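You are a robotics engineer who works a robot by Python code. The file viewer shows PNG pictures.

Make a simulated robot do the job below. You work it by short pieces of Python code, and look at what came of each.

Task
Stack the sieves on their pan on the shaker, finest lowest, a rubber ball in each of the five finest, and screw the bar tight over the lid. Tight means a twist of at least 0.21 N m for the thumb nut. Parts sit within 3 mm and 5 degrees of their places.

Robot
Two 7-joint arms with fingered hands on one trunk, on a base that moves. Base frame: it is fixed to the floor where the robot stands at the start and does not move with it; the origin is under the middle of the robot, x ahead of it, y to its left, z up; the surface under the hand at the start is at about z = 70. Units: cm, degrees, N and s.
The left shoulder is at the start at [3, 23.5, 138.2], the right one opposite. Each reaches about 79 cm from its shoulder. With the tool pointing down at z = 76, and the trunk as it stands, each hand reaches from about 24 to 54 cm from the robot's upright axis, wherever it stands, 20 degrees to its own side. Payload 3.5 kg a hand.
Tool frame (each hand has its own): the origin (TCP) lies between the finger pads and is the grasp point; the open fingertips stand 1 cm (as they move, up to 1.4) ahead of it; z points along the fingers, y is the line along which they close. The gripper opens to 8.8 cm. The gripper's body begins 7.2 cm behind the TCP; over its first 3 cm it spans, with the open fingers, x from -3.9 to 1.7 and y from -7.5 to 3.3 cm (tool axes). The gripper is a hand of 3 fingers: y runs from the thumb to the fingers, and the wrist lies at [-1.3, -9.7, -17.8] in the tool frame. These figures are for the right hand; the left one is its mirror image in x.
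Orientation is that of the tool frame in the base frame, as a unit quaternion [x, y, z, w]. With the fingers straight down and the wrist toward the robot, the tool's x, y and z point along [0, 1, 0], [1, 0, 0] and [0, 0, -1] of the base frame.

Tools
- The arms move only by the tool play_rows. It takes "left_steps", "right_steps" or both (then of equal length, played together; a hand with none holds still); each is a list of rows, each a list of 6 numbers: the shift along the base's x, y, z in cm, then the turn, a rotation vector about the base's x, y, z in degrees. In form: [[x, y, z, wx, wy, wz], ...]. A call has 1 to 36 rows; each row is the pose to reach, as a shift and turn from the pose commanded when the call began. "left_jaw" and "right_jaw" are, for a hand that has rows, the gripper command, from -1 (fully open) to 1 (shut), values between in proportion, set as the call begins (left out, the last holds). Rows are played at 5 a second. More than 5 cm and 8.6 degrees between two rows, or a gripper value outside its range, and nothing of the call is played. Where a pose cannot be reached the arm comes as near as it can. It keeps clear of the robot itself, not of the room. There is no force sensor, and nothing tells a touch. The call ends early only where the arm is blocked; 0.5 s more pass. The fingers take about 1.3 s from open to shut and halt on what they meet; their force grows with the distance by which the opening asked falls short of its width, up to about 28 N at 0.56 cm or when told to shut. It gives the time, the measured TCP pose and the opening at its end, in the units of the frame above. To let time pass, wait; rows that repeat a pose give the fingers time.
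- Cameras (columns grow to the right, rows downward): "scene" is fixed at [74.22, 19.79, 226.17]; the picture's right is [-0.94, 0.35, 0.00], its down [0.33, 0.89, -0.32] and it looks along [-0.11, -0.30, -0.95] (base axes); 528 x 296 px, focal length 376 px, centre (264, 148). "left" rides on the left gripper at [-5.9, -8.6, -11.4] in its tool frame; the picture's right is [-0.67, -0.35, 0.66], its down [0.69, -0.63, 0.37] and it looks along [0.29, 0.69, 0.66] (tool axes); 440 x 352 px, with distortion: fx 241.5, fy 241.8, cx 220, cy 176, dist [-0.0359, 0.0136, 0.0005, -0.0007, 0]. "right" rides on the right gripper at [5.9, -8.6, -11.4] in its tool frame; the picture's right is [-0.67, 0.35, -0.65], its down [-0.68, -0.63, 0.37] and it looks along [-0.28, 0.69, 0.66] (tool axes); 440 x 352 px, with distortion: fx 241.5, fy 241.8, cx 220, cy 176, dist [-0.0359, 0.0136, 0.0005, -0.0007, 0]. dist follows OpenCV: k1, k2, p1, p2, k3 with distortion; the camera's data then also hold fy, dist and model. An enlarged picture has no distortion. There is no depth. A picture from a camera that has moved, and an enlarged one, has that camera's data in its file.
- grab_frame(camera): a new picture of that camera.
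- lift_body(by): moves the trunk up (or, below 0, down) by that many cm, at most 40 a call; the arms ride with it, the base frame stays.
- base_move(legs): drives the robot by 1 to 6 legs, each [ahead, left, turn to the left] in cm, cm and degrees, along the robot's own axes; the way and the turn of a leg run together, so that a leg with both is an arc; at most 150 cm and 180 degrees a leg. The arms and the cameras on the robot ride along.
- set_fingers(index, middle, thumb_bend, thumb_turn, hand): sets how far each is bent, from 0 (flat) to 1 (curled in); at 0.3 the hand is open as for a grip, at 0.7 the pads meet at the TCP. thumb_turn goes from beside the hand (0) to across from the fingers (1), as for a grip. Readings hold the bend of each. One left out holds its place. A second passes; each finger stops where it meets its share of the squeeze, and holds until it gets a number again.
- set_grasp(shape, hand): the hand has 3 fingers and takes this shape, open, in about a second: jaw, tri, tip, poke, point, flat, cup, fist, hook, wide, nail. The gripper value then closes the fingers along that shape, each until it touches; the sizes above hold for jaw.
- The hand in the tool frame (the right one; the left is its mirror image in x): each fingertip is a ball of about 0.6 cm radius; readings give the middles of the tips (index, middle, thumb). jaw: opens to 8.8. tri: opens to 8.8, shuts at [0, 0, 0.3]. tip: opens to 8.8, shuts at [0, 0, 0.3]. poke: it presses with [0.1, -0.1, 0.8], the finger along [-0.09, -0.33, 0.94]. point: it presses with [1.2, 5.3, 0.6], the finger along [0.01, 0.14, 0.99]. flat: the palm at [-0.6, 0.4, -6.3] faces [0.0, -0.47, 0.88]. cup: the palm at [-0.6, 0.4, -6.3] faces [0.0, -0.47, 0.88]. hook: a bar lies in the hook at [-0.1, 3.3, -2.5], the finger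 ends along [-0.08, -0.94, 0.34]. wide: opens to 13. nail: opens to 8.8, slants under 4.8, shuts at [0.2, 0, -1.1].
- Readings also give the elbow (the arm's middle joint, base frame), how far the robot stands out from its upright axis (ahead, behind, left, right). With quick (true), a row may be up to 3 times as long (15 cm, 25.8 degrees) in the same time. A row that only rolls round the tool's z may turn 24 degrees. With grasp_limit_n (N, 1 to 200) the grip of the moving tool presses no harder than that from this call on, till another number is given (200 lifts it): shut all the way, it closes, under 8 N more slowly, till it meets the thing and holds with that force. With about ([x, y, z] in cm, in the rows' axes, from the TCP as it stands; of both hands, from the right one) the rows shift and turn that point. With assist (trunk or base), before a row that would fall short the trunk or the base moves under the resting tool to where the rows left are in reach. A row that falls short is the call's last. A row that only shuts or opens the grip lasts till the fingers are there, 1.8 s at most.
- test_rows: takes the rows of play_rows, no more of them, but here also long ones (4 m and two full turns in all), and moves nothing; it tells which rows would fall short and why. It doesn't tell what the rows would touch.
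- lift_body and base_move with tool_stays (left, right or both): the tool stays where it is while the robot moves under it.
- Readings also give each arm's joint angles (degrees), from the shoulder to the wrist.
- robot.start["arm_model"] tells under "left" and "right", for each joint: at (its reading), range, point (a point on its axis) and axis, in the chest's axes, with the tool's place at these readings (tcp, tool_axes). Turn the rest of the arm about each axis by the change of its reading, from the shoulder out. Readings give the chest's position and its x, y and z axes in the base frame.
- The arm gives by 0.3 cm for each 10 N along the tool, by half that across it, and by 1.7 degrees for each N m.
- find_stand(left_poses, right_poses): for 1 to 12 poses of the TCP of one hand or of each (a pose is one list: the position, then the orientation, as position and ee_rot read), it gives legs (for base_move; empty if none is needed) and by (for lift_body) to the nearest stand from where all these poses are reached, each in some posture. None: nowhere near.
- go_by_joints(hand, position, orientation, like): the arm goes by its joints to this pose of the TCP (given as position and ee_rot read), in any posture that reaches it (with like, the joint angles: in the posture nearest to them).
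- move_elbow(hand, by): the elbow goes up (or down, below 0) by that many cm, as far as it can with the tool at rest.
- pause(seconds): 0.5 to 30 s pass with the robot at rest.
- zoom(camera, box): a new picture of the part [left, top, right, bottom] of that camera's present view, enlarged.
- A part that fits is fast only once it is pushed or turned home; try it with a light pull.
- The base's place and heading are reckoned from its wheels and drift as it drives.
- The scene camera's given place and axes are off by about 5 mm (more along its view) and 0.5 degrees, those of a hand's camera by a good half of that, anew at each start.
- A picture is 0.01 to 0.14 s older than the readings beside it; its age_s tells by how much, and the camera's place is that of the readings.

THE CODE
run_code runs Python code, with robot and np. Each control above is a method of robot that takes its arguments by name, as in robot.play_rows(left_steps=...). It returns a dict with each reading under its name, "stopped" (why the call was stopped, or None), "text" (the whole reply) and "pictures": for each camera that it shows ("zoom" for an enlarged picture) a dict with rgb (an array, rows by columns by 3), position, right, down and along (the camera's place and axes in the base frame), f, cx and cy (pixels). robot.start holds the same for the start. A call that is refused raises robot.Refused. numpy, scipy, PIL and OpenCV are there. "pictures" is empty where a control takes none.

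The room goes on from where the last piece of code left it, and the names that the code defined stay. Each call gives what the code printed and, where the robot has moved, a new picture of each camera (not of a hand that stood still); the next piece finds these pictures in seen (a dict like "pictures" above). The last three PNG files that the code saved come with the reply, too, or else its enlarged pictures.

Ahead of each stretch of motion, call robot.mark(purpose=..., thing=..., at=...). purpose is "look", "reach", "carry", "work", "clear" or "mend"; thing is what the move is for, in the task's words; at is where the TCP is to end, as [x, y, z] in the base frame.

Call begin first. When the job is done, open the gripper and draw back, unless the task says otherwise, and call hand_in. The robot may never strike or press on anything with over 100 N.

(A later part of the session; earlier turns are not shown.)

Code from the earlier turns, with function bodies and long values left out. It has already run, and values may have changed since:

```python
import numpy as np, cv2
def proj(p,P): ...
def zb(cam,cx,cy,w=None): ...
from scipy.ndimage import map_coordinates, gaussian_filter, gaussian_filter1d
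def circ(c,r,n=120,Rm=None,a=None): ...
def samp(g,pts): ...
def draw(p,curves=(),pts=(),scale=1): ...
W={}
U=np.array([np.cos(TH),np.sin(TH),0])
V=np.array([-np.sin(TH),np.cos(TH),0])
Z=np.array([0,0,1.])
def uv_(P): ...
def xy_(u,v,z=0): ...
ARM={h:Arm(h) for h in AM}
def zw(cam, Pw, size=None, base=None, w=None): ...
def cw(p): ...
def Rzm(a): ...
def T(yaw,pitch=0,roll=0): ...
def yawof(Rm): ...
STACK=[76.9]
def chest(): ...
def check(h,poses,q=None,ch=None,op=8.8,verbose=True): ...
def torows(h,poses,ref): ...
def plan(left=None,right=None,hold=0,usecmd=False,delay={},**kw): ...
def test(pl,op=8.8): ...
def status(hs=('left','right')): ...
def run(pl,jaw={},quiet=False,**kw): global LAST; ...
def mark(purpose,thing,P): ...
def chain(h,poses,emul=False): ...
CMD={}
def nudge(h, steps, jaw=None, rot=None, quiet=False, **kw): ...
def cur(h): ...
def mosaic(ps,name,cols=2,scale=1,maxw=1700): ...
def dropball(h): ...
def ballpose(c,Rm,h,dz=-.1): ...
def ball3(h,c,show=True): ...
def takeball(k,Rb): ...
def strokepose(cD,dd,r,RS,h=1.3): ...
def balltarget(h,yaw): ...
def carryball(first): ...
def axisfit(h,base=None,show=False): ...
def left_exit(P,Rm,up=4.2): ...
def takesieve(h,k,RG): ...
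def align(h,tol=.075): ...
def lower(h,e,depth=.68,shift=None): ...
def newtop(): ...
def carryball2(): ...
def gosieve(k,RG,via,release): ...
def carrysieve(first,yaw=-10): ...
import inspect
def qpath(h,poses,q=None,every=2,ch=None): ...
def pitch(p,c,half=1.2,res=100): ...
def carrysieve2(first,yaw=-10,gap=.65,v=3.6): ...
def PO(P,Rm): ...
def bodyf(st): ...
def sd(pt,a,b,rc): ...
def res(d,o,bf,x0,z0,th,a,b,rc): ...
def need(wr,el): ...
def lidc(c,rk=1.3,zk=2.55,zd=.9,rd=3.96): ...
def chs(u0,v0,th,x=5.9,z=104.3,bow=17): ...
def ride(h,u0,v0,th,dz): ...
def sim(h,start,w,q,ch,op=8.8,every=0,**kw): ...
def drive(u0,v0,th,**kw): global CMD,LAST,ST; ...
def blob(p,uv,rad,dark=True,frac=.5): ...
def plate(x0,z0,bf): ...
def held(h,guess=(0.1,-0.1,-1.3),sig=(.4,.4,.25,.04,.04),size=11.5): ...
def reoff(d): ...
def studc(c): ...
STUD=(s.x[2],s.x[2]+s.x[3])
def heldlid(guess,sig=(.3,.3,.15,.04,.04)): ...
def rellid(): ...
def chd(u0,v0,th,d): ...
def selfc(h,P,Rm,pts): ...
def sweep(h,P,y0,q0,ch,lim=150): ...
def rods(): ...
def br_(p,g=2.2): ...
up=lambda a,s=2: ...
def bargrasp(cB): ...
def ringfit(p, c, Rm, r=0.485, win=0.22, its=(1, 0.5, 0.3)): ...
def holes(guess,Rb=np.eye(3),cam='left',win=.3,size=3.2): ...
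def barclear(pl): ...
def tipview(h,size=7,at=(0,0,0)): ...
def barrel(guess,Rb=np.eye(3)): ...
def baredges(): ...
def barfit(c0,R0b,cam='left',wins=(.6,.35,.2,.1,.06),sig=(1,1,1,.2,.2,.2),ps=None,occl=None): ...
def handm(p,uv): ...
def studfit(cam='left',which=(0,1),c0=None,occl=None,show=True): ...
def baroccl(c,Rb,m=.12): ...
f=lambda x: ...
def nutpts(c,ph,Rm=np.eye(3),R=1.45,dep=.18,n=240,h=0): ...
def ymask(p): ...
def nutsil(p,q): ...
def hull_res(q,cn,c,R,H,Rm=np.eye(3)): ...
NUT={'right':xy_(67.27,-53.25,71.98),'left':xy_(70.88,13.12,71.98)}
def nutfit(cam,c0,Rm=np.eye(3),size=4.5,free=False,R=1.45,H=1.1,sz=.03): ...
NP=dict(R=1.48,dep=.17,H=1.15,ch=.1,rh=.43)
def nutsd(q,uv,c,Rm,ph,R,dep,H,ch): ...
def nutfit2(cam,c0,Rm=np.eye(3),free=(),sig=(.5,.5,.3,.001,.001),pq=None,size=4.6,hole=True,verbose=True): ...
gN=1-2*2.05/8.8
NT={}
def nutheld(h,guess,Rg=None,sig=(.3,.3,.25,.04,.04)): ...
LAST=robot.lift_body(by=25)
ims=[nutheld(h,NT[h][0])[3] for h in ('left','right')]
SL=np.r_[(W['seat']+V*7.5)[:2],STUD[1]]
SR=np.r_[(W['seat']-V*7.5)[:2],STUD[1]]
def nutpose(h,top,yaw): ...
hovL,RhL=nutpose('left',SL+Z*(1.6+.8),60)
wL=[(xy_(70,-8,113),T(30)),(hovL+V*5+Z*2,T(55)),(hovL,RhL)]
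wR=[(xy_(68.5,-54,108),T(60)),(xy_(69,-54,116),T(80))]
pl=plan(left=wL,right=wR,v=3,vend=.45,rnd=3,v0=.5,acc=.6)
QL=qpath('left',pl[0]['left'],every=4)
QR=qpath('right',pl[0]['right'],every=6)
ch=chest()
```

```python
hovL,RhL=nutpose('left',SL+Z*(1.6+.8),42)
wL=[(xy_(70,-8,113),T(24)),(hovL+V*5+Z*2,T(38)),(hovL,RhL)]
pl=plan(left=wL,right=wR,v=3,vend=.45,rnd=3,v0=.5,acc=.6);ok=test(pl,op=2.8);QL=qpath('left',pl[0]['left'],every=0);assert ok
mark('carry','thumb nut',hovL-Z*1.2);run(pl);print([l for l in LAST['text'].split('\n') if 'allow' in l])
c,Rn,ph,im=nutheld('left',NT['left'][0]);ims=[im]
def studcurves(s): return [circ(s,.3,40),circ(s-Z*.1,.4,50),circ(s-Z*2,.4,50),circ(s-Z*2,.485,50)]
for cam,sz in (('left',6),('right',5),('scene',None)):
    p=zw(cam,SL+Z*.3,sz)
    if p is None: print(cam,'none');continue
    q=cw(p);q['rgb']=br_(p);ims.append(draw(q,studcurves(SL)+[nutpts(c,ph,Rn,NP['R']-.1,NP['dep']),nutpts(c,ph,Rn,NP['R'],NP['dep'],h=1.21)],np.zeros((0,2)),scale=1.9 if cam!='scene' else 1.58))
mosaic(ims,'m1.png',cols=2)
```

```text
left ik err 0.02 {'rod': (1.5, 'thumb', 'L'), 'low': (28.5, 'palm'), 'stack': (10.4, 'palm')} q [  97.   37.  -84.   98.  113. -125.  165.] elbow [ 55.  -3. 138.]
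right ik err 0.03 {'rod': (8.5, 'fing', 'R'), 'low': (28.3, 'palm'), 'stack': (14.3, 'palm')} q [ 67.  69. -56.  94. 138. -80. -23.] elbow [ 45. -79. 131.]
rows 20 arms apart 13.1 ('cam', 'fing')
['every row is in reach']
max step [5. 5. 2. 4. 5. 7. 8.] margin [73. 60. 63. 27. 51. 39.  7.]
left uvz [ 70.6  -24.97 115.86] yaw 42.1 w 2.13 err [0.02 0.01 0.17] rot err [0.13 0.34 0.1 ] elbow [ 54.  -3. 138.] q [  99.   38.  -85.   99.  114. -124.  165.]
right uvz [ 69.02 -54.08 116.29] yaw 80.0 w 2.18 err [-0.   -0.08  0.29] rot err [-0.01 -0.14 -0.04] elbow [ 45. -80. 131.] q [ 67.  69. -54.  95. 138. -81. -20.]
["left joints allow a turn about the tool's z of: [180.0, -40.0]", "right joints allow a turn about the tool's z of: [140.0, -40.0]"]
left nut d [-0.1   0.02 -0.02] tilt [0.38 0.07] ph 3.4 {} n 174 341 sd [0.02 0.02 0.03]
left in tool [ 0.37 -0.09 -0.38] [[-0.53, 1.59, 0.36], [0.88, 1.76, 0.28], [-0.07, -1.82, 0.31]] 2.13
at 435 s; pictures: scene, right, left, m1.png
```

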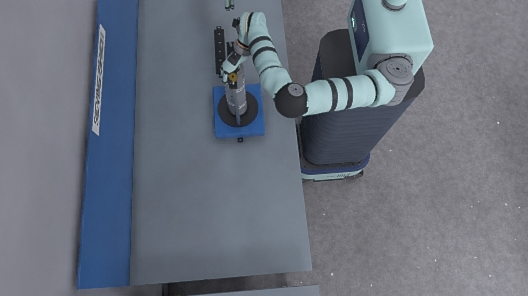

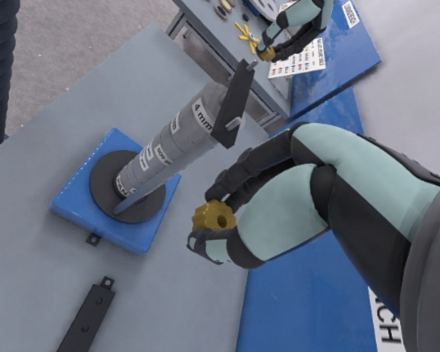

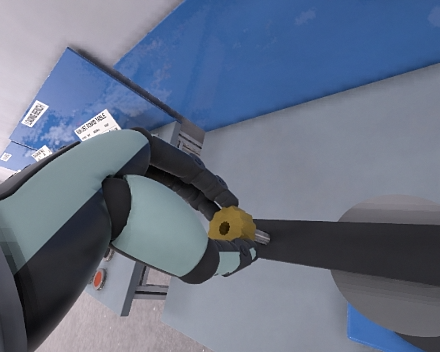

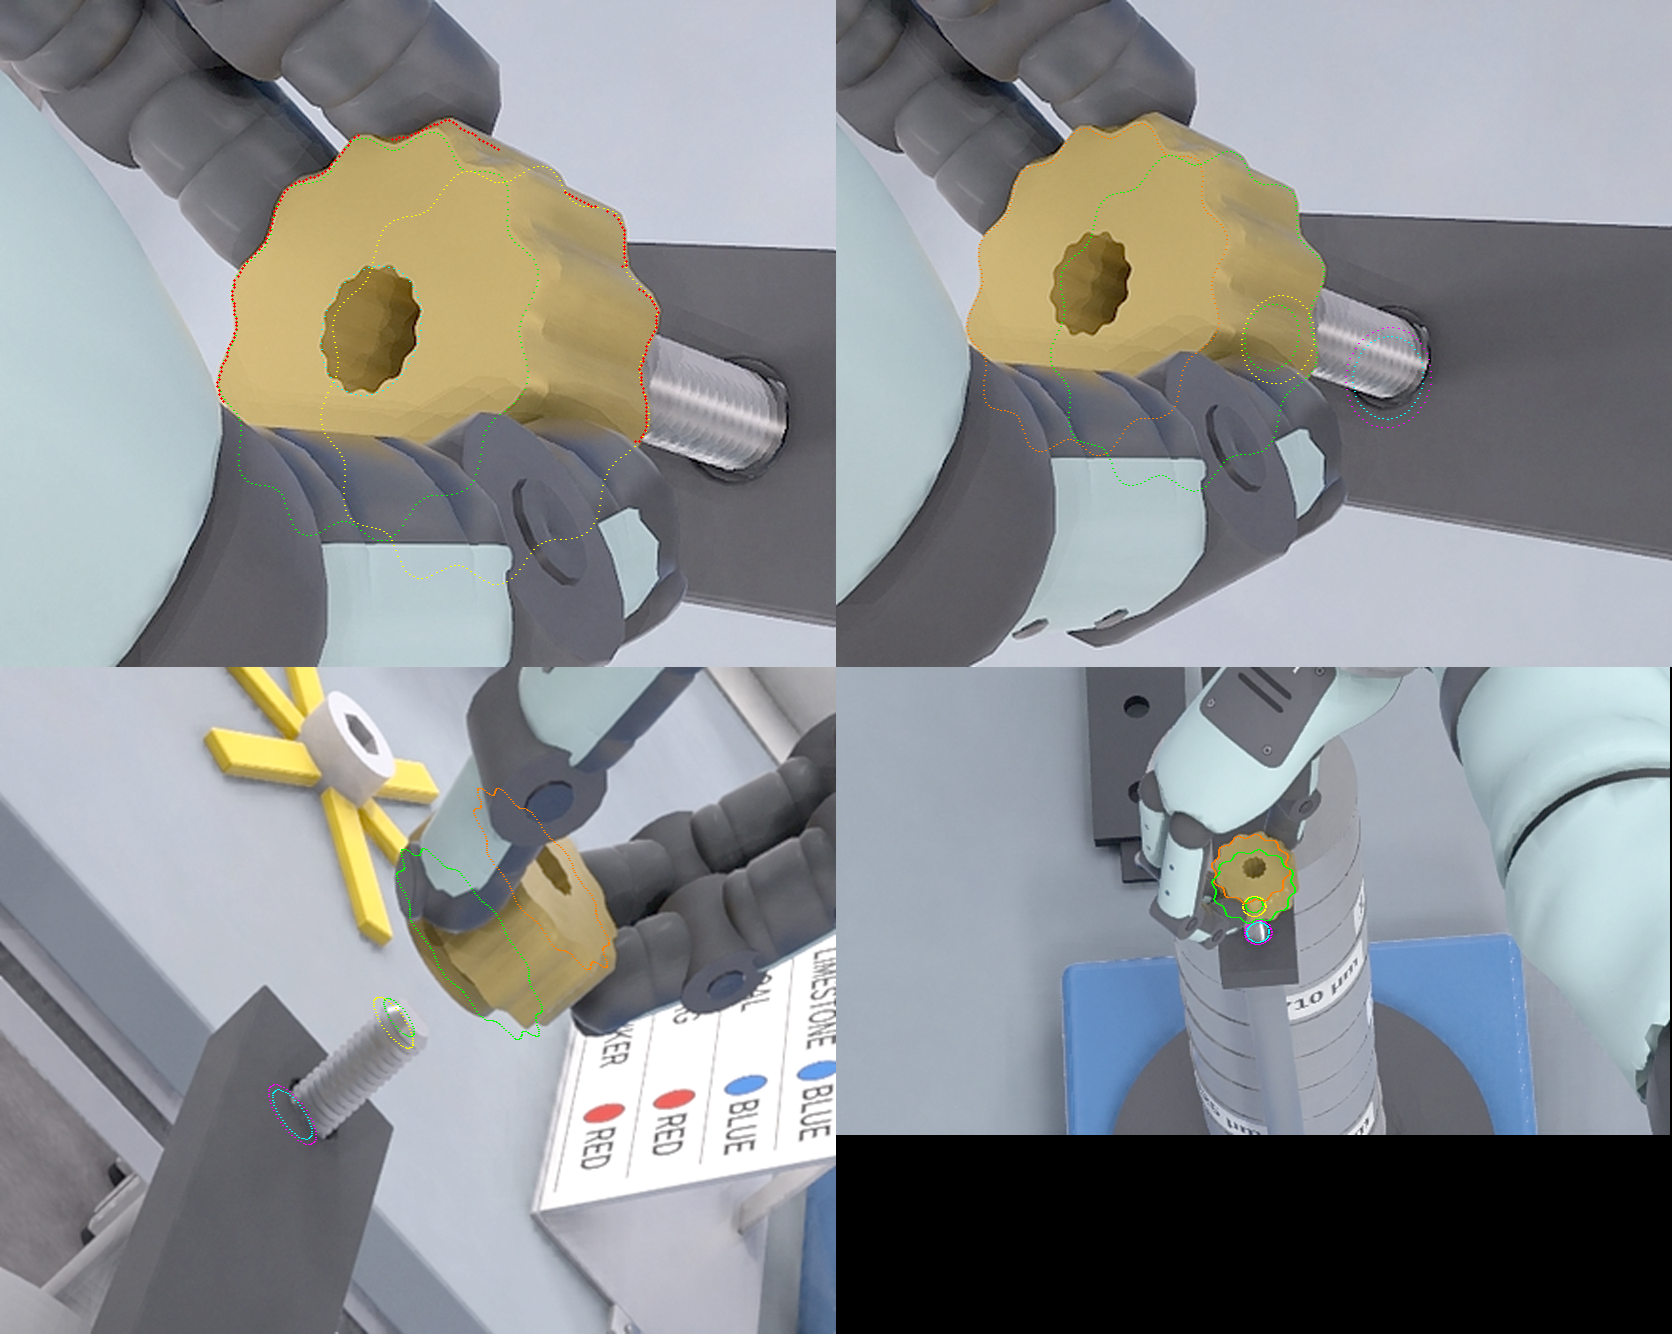

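```python
def studimg(cam,S,pq,nutc=None,top=True,zlo=-1.8,hole=None,win=.35):
    # shift of the stud across the line of sight, from its flanks, its tip's outline and (if given) the bar's hole
    p,q=pq;g=[gaussian_filter(br_(p)[...,k].astype(float),1.0) for k in range(3)];sc=q['f']/((S-q['position'])@q['along']);ym=gaussian_filter((ymask(p)>14)*1.,2)
    los=(S-q['position']);los/=np.linalg.norm(los);e1=np.cross(los,Z);e1/=np.linalg.norm(e1);e2=np.cross(e1,los);x=np.zeros(2)
    def model(x):
        c=S+e1*x[0]+e2*x[1];d=q['position']-c;a0=np.arctan2(d[1],d[0]);al=np.arccos(.385/np.linalg.norm(d[:2]));E=[]
        for s in (1,-1): E.append(c+np.c_[np.full(30,.385*np.cos(a0+s*al)),np.full(30,.385*np.sin(a0+s*al)),np.linspace(-.2,zlo,30)])
        if top: a=a0+np.radians(np.linspace(125,235,20));E.append(c+np.c_[.3*np.cos(a),.3*np.sin(a),0*a])
        if hole is not None: a=a0+np.radians(np.linspace(-110,110,40));E.append(c+np.c_[.485*np.cos(a),.485*np.sin(a),0*a+hole])
        return E
    # coarse search
    def score(x):
        t=0
        for E in model(x):
            uv=proj(q,E);tg=np.gradient(uv,axis=0);tg/=np.linalg.norm(tg,axis=1)[:,None];N=np.c_[tg[:,1],-tg[:,0]]
            t+=(np.minimum(np.linalg.norm([samp(gg,uv+N*1.5)-samp(gg,uv-N*1.5) for gg in g],axis=0),45)*(samp(ym,uv)<.03)).sum()
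        return t
    G=[(score(np.array([a,b])),a,b) for a in np.arange(-win,win+.01,.03) for b in np.arange(-win,win+.01,.03)];x=np.array(max(G)[1:])
    G=[(score(x+[a,b]),a,b) for a in np.arange(-.03,.031,.0075) for b in np.arange(-.03,.031,.0075)];x=x+np.array(max(G)[1:])
    return S+e1*x[0]+e2*x[1],model(x)
def relnut(h,S,c,Rn,views):
    A=[];b=[];ims=[];out={}
    for cam,top,hole in views:
        p=zw(cam,S+Z*(.5 if cam!=h else 0),(5.5 if cam==h else 4.2) if cam!='scene' else None)
        if p is None: continue
        q=cw(p);s_,E=studimg(cam,S,(p,q),top=top,hole=hole)
        if cam==h: cn_,R_,ph_=c,Rn,ph
        else:
            d=c-q['position'];cn_,R_,ph_,_=nutfit2(cam,c+(s_-S),Rn,sig=(.25,.25,.25,.002,.002),pq=(p,q))
        rel=cn_-s_;los=(c-q['position']);los/=np.linalg.norm(los);Pm=np.eye(3)-np.outer(los,los)
        out[cam]=rel;print(cam,'stud shift',uv_(s_-S).round(2),round((s_-S)[2],2),'nut top - tip',uv_(rel),round(rel[2],2))
        wt={'scene':1/.04}.get(cam,1/.025);A+=[Pm*wt];b+=[Pm@rel*wt]
        if cam==h: A+=[los[None]/.2];b+=[[los@rel/.2]]
        qq=dict(q);qq['rgb']=br_(p);ims.append(draw(qq,[np.vstack(E),nutpts(cn_,ph_,R_,NP['R']-.1,NP['dep']),nutpts(cn_,ph_,R_,NP['R'],NP['dep'],h=1.21),circ(cn_,.43,40,R_)],np.zeros((0,2)),scale=1.9 if cam!='scene' else 1.58))
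    A=np.vstack(A);b=np.concatenate(b);r=np.linalg.lstsq(A,b,rcond=None)[0];print('REL',uv_(r),round(r[2],2),'res',(A@r-b).round(1));return r,ims
r,ims=relnut('left',SL,c,Rn,[('left',False,-1.87),('right',True,None),('scene',False,-1.87)]);mosaic(ims,'m1.png',cols=2)
```

```text
left stud shift [ 0.19 -0.06] -0.02 nut top - tip [-0.26  0.06] 2.56
right nut d [-0.19  0.03  0.2 ] tilt [ 0.02 -0.02] ph 6.2 {} n 34 142 sd [0.04 0.07 0.03]
right stud shift [ 0.15 -0.05] -0.03 nut top - tip [-0.26 -0.02] 2.75
scene nut d [-0.2  -0.03 -0.04] tilt [ 0. -0.] ph 2.6 {} n 20 78 sd [0.02 0.06 0.11]
scene stud shift [0.06 0.02] -0.01 nut top - tip [-0.26 -0.08] 2.51
REL [-0.27 -0.02] 2.71 res [ 0.7  0.9  1.  -0.8 -0.5 -0.2 -1.4 -0.4 -0.9  0.6]
at 435 s; pictures: m1.png
```

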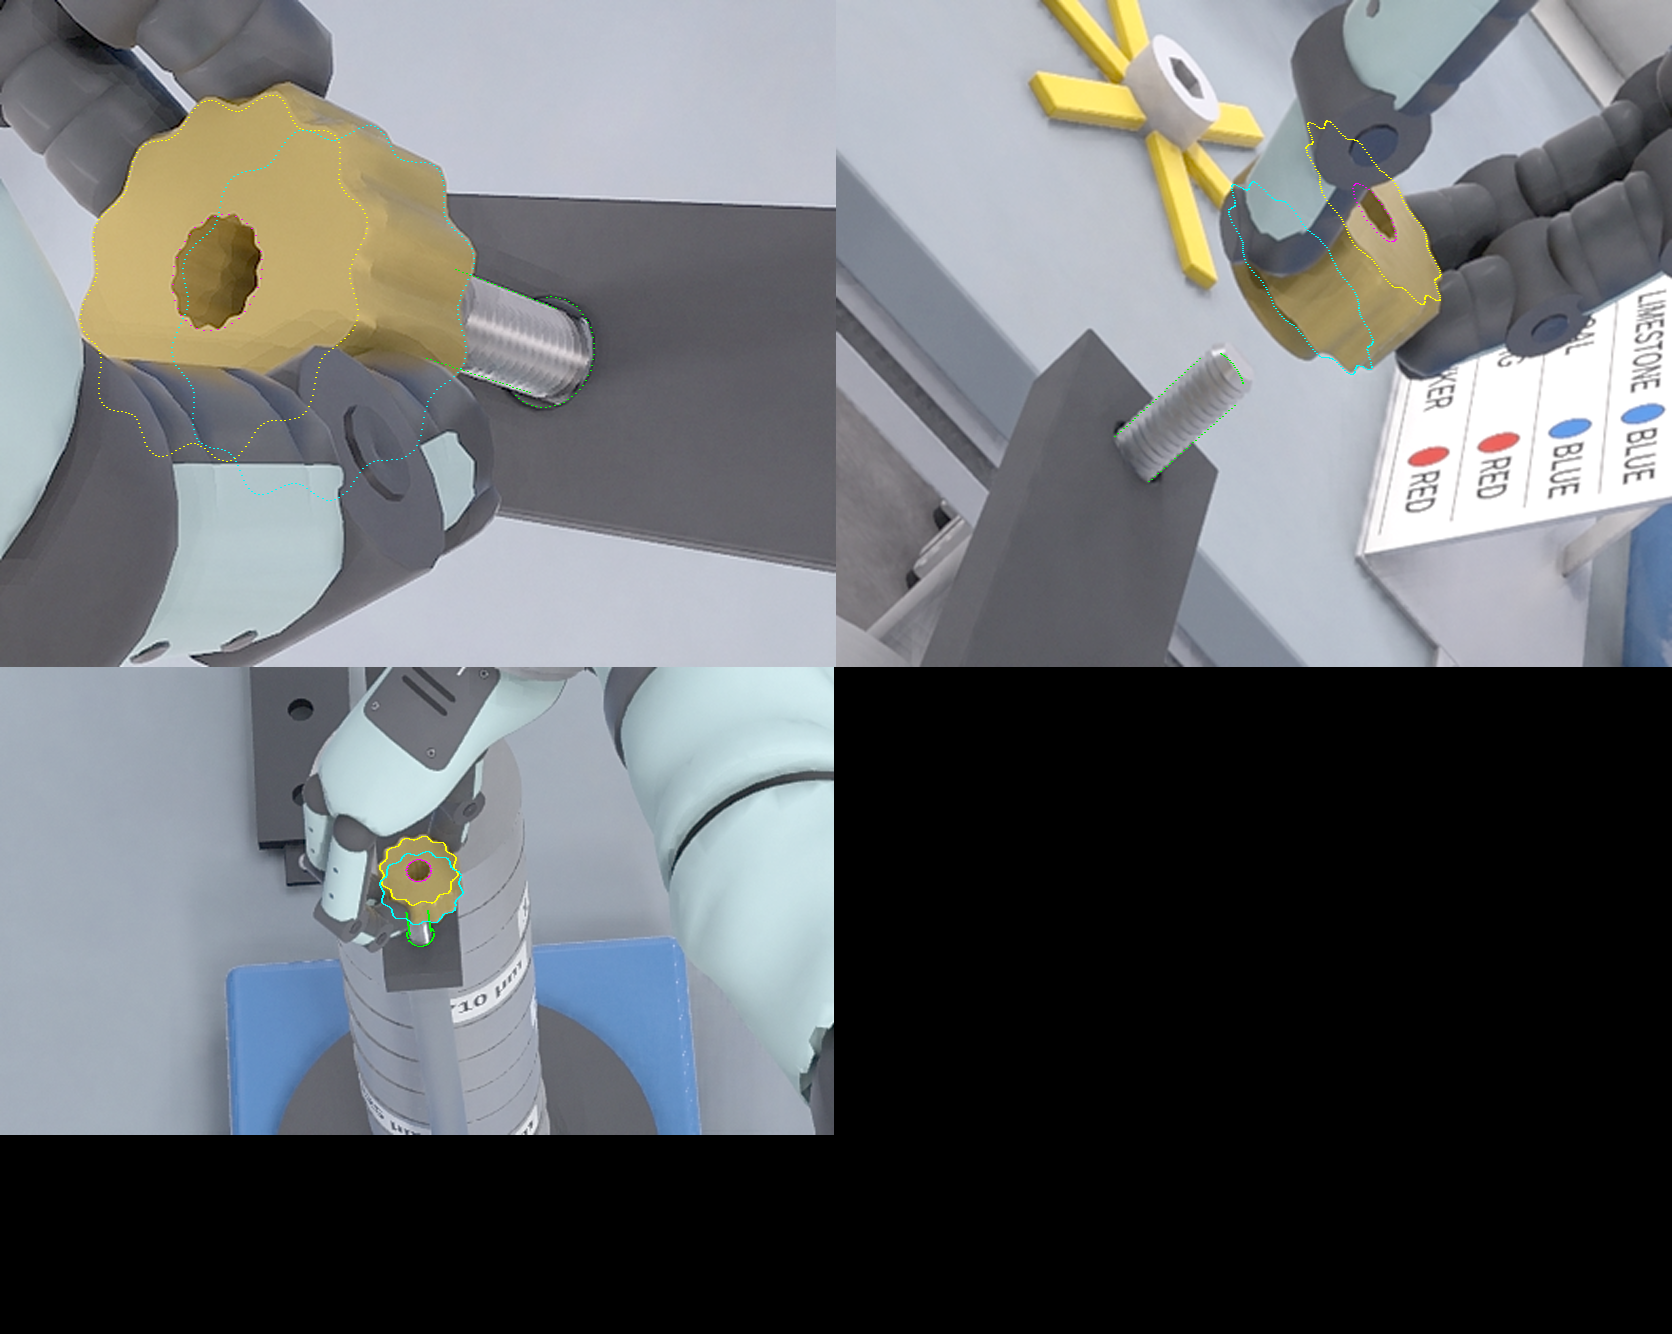

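```python
l=U*.26-Z*.85;nudge('left',[l*.45+U*.08,l*.85,l],quiet=True)
c,Rn,ph,im=nutheld('left',NT['left'][0])
src=inspect.getsource(studimg).replace("if top: a=a0+np.radians(np.linspace(125,235,20));E.append(c+np.c_[.3*np.cos(a),.3*np.sin(a),0*a])","if top: a=a0+np.radians(np.linspace(90,270,30));E.append(c+np.c_[.3*np.cos(a),.3*np.sin(a),0*a]);E+=[c+np.outer(np.linspace(.3,.39,6),[np.cos(a0+s*al),np.sin(a0+s*al),0])-np.outer(np.linspace(0,.1,6),Z) for s in (1,-1)]")
exec(src)
r,ims=relnut('left',SL,c,Rn,[('left',False,-1.87),('right',False,-1.87),('scene',False,-1.87)]);mosaic(ims,'m1.png',cols=2)
```

```text
left nut d [-0.    0.03 -0.05] tilt [-0.84 -1.15] ph 3.8 {} n 174 330 sd [0.02 0.02 0.03]
left in tool [ 0.4  -0.08 -0.33] [[-0.53, 1.59, 0.36], [0.91, 1.81, 0.34], [-0.07, -1.82, 0.31]] 2.13
left stud shift [0.07 0.  ] 0.01 nut top - tip [-0.06  0.03] 1.68
right nut d [-0.08 -0.02 -0.  ] tilt [ 0.   -0.02] ph 7.0 {} n 28 139 sd [0.05 0.08 0.03]
right stud shift [0.16 0.02] 0.16 nut top - tip [-0.06 -0.01] 1.69
scene nut d [-0.38 -0.33  0.17] tilt [-0.  0.] ph 3.9 {} n 27 78 sd [0.02 0.06 0.11]
scene stud shift [0.25 0.32] -0.17 nut top - tip [-0.27 -0.39] 1.86
REL [-0.14 -0.26] 1.86 res [-2.2 -2.1 -2.6 -1.7 -0.1  1.2  3.2  3.8  1.5 -1.3]
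at 436 s; pictures: scene, left, m1.png
```

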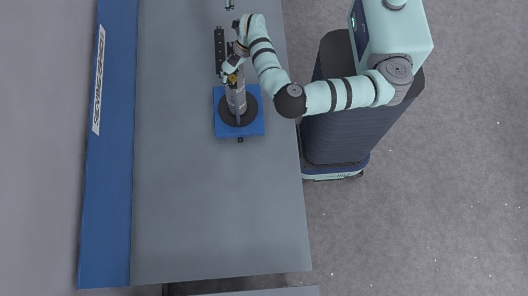

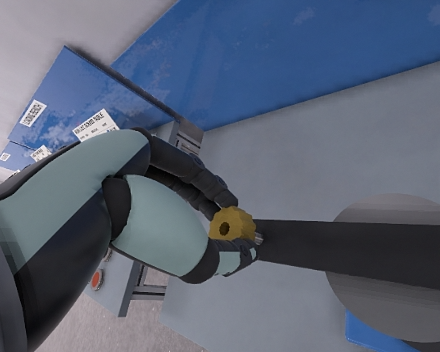

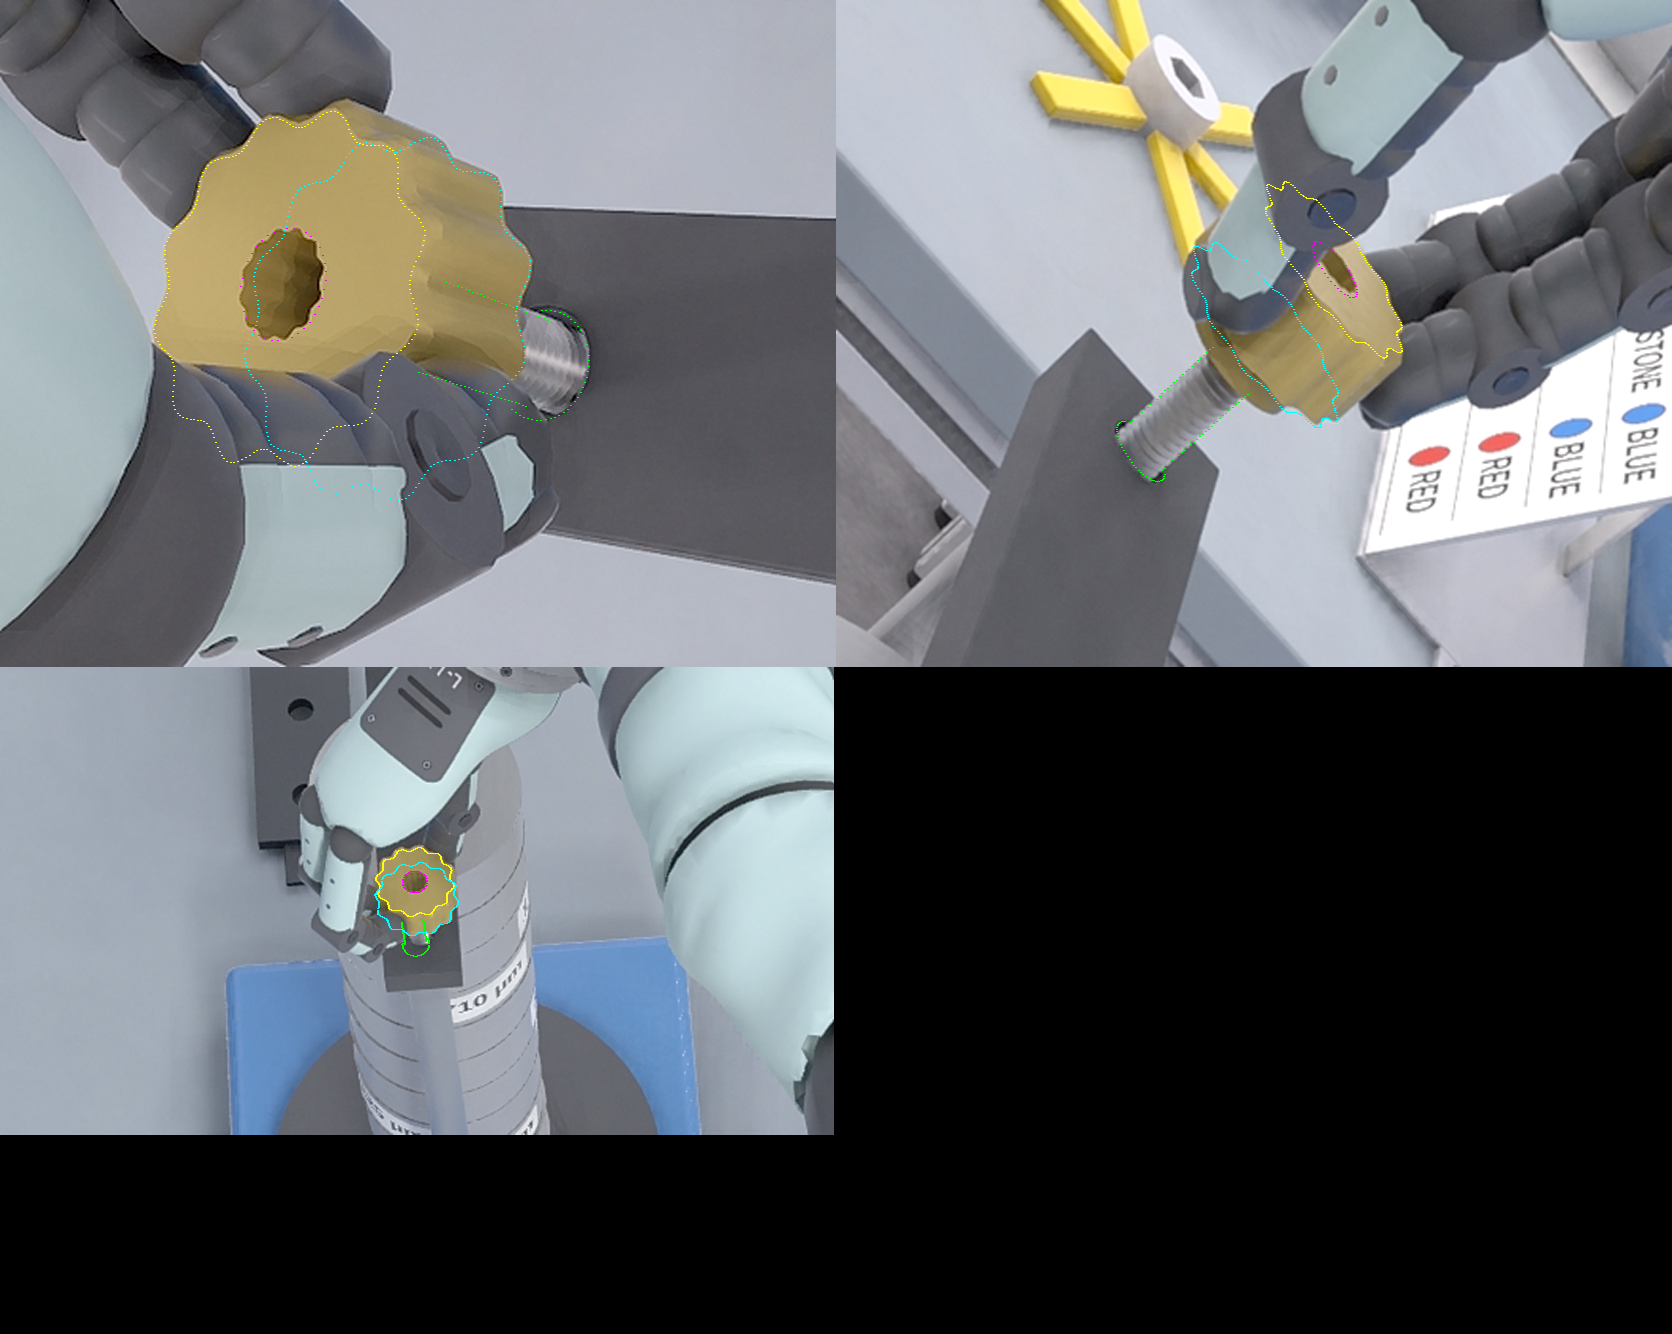

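```python
l=U*.06;nudge('left',[l-Z*.1,l-Z*.25,l-Z*.4,l-Z*.5])
c,Rn,ph,im=nutheld('left',NT['left'][0])
r,ims=relnut('left',SL,c,Rn,[('left',False,-1.87),('right',False,-1.87)]);mosaic(ims,'m1.png',cols=2)
```

```text
left uvz [ 70.86 -25.02 114.49] yaw 42.1 w 2.17 err [-0.04 -0.02  0.14] rot err [0.11 0.23 0.14] elbow [ 54.  -3. 138.] q [  97.   37.  -85.   98.  111. -123.  164.]
left nut d [0.01 0.01 0.03] tilt [ 0.18 -0.18] ph 33.7 {} n 175 346 sd [0.02 0.02 0.03]
left in tool [ 0.4  -0.07 -0.36] [[-0.53, 1.59, 0.36], [0.91, 1.78, 0.31], [-0.07, -1.82, 0.31]] 2.17
left stud shift [ 0.21 -0.12] -0.07 nut top - tip [-0.03  0.11] 1.22
right nut d [-0.17  0.03  0.1 ] tilt [ 0.01 -0.02] ph 7.7 {} n 30 135 sd [0.05 0.07 0.03]
right stud shift [0.18 0.01] 0.15 nut top - tip [ 0.01 -0.03] 1.25
REL [0.01 0.11] 1.2 res [ 1.2 -0.7 -0.1  0.1 -1.2  0.7  0.1]
at 437 s; pictures: scene, left, m1.png
```

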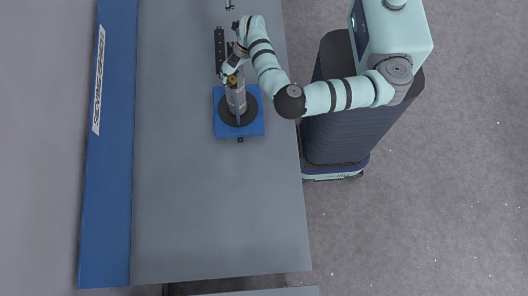

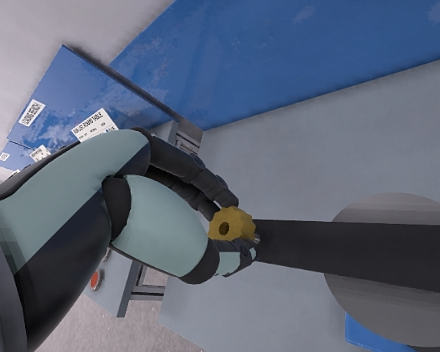

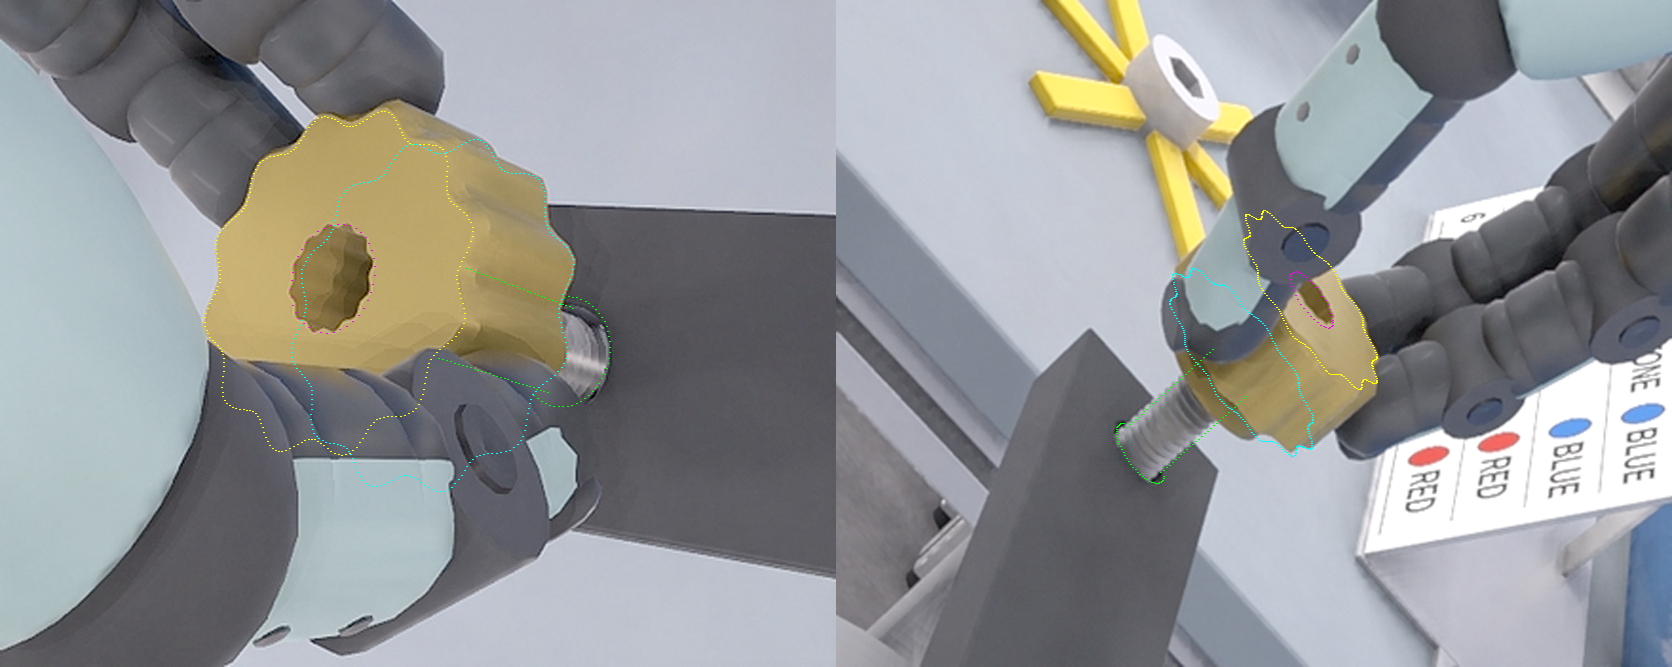

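```python
nudge('left',[-Z*.2,-Z*.42,-Z*.6])
def side(h,S,cam,c=None,Rn=None):
    p=zw(cam,S-Z*.3,4.2);q=cw(p);s_,E=studimg(cam,S+U*.17+Z*.15,(p,q),top=False,hole=-1.87,win=.2)
    return p,q,s_
c,Rn,ph,im=nutheld('left',NT['left'][0])
r,ims=relnut('left',SL,c,Rn,[('right',False,-1.87)]);mosaic([im]+ims,'m1.png',cols=2)
```

```text
left uvz [ 70.75 -25.01 113.91] yaw 42.2 w 2.17 err [-0.15  0.02  0.16] rot err [0.25 0.26 0.24] elbow [ 55.  -3. 137.] q [  96.   37.  -85.   98.  111. -124.  165.]
left nut d [ 0.01  0.01 -0.02] tilt [ 0.07 -0.55] ph 3.7 {} n 167 330 sd [0.01 0.02 0.03]
left in tool [ 0.41 -0.06 -0.34] [[-0.53, 1.59, 0.36], [0.91, 1.78, 0.31], [-0.07, -1.82, 0.31]] 2.17
right nut d [-0.12 -0.04  0.04] tilt [ 0.01 -0.02] ph 7.2 {} n 38 136 sd [0.05 0.08 0.03]
right stud shift [0.14 0.03] 0.18 nut top - tip [-0.04 -0.06] 0.59
REL [0.02 0.18] 0.5 res [-0.  0.  0.]
at 438 s; pictures: scene, left, m1.png
```

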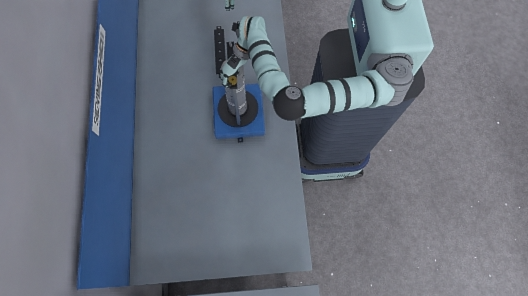

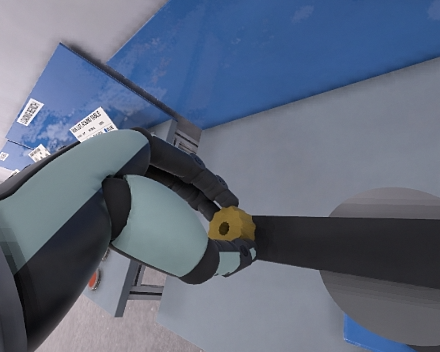

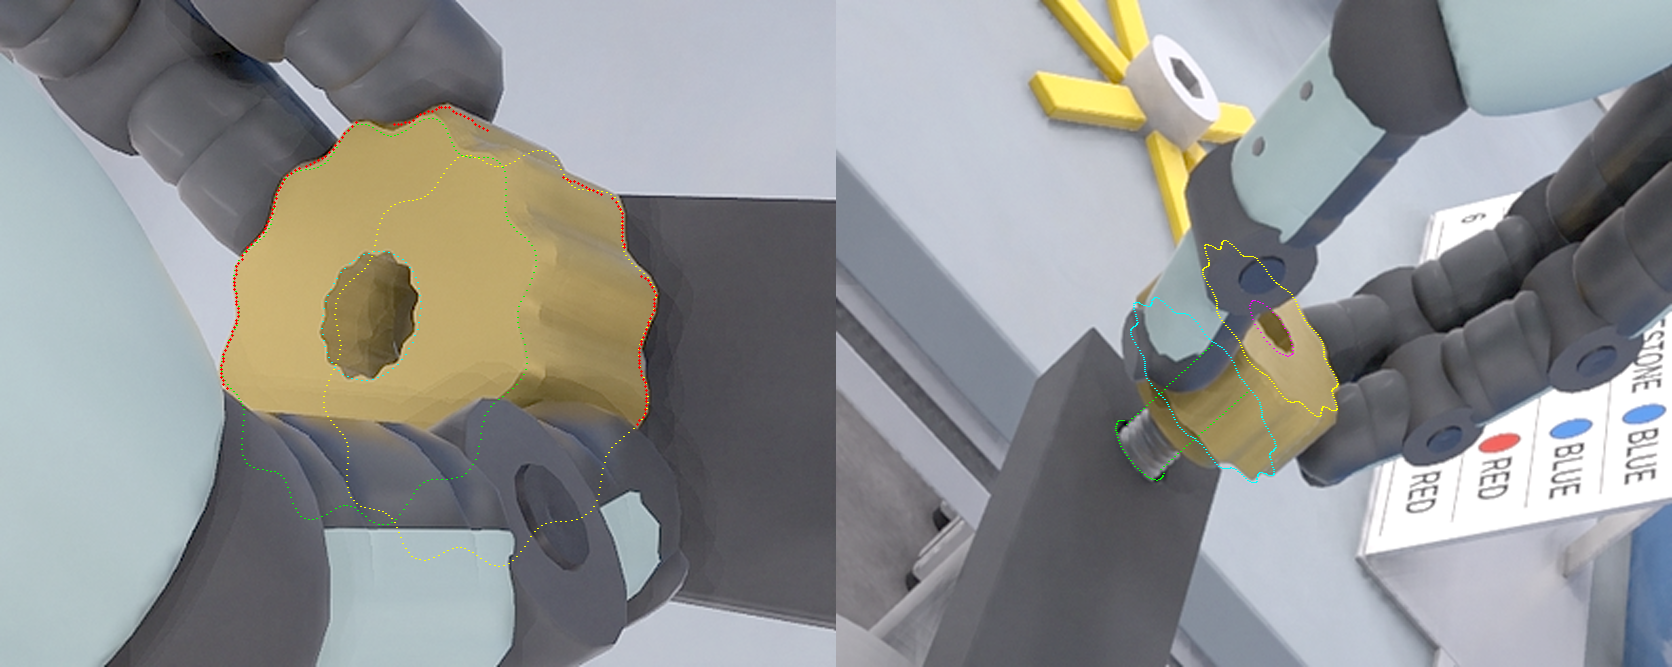

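```python
nudge('left',[-Z*.25,-Z*.5,-Z*.7])
c,Rn,ph,im=nutheld('left',NT['left'][0])
r,ims=relnut('left',SL,c,Rn,[('right',False,-1.87)]);mosaic([im]+ims,'m1.png',cols=2)
```

```text
left uvz [ 70.93 -25.02 113.4 ] yaw 42.2 w 2.31 err [ 0.02 -0.04  0.36] rot err [0.17 0.07 0.2 ] elbow [ 55.  -4. 136.] q [  95.   37.  -85.   98.  110. -123.  165.]
left nut d [-0.05 -0.02  0.22] tilt [ 0.41 -0.43] ph 33.8 {} n 162 345 sd [0.02 0.02 0.03]
left in tool [ 0.42 -0.11 -0.57] [[-0.49, 1.55, 0.32], [0.91, 1.78, 0.31], [0.05, -1.74, 0.3]] 2.31
right nut d [-0.18  0.08  0.09] tilt [ 0.   -0.02] ph 8.0 {} n 28 132 sd [0.05 0.09 0.04]
right stud shift [ 0.07 -0.06] -0.12 nut top - tip [ 0.02 -0.  ] 0.35
REL [0.04 0.1 ] 0.32 res [0. 0. 0.]
at 440 s; pictures: scene, left, m1.png
```

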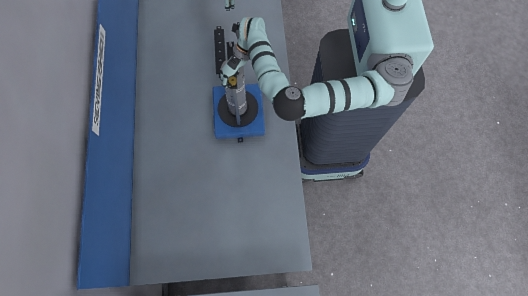

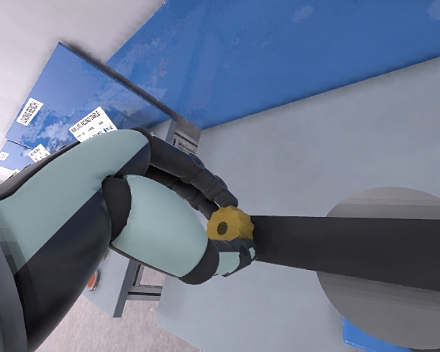

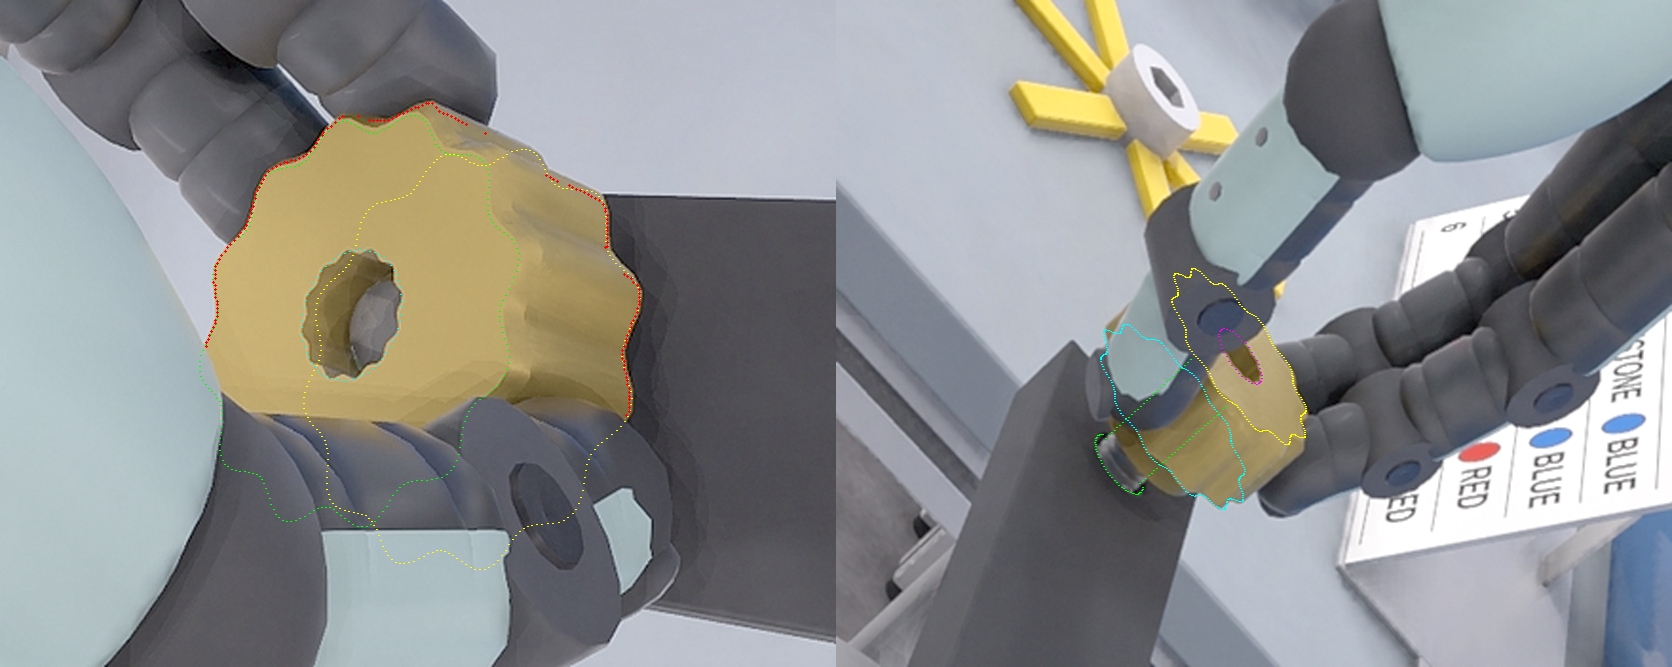

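```python
def turnposes(h,ax,P,Rm,total,step=20,dz=0,shift=None):
    n=max(2,int(np.ceil(abs(total)/step))+1);w=np.ones(n);w[0]=w[-1]=.5;f=np.cumsum(w)/w.sum();out=[]
    for t in f:
        Rz=Rzm(np.radians(total*t));out.append((ax+Rz@(P-ax)+Z*dz*t+(0 if shift is None else shift*t),Rz@Rm))
    return out
P,Rm=CMD['left'];axL=P+Rm@np.r_[NT['left'][0][:2],0]
for tot in (-150,-165,-180):
    ps=turnposes('left',axL,P,Rm,tot,20,.08);rows=torows('left',ps,CMD['left'])
    print(tot,len(rows),[l for l in robot.test_rows(left_steps=rows)['text'].split('\n') if 'fingertips' not in l])
Q=qpath('left',ps,every=1);check('left',ps,op=2.8)
for (P_,R_),q_ in list(zip(ps,Q))[-4:]:
    cp,cR=chest();print(round(yawof(R_)),selfc('left',P_,R_,ARM['left'].fk(q_)[2]@cR.T+cp))
```

```text
-150 9 ['every row is in reach']
-165 10 ['every row is in reach']
-180 10 ['every row is in reach']
0 [ 71. -25. 113.] 32 [  90.   39.  -80.  102.  101. -120.  154.] 0.0
1 [ 71. -25. 113.] 12 [  82.   43.  -72.  108.   88. -111.  129.] 0.0
2 [ 71. -25. 113.] -8 [ 75.  47. -65. 110.  82. -97. 100.] 0.0
3 [ 70. -25. 113.] -28 [ 71.  50. -60. 109.  83. -83.  71.] 0.0
4 [ 70. -25. 113.] -48 [ 68.  51. -57. 105.  93. -74.  40.] 0.0
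5 [ 70. -25. 113.] -68 [ 68.  50. -55.  98. 109. -74.  10.] 0.0
6 [ 70. -25. 113.] -88 [ 69.  47. -54.  88. 126. -83. -14.] 0.0
7 [ 70. -25. 113.] -108 [ 72.  41. -54.  77. 140. -98. -31.] 0.0
8 [ 70. -25. 113.] -128 [  76.   36.  -56.   66.  152. -115.  -44.] 0.02
9 [ 70. -25. 113.] -138 [  78.   32.  -58.   60.  158. -125.  -48.] 0.0
max step [ 8.  6.  9. 12. 17. 17. 31.] margin [80. 55. 67. 34.  6. 39. 18.]
left ik err 0.02 {'rod': (0.1, 'thumb', 'L'), 'low': (44.7, 'palm'), 'stack': (7.3, 'palm')} q [  78.   32.  -58.   60.  158. -125.  -48.] elbow [ 55.  -3. 128.]
-88 1.0133743308148793
-108 -0.9415324272390522
-128 -1.8105190449238813
-138 -1.4704092527430226
at 440 s; pictures: scene
```

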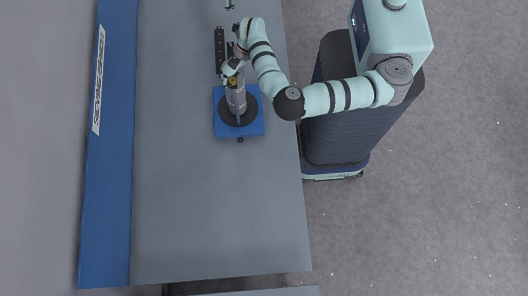

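```python
ps=turnposes('left',axL,P,Rm,-142,20,.08)
mark('work','thumb nut',ps[-1][0])
try: run(({'left':ps},{'left':CMD['left']}))
except robot.Refused as ex: print('refused',ex)
else:
    print([l for l in LAST['text'].split('\n') if 'allow' in l])
    c,Rn,ph,im=nutheld('left',NT['left'][0]);print(c-SL)
    r,ims=relnut('left',SL,c,Rn,[('right',False,-1.87)]);p=zb('scene',255,80,110);mosaic([im]+ims+[up(p['rgb'],1.58)],'m1.png',cols=2)
```

```text
left uvz [ 70.05 -24.8  113.35] yaw -99.6 w 2.08 err [-0.06  0.01  0.22] rot err [ 0.06 -0.03  0.41] elbow [ 52.   4. 126.] q [ 69.  44. -51.  83. 133. -93. -23.]
["left joints allow a turn about the tool's z of: [50.0, -190.0]"]
left nut d [0.06 0.08 0.08] tilt [-0.39  0.11] ph 18.6 {} n 199 328 sd [0.01 0.02 0.03]
left in tool [ 0.44 -0.21 -0.65] [[-0.33, 1.54, 0.28], [0.94, 1.67, 0.32], [-0.07, -1.73, 0.22]] 2.08
[0.18 0.05 0.3 ]
right nut d [-2.06  1.15  0.89] tilt [0.01 0.01] ph -109.8 {} n 4 136 sd [0.05 0.11 0.09]
right stud shift [ 0.27 -0.08] -0.03 nut top - tip [-2.13  0.66] 1.18
REL [-2.07  0.9 ] 1.1 res [-0. -0. -0.]
at 442 s; pictures: scene, left, m1.png
```

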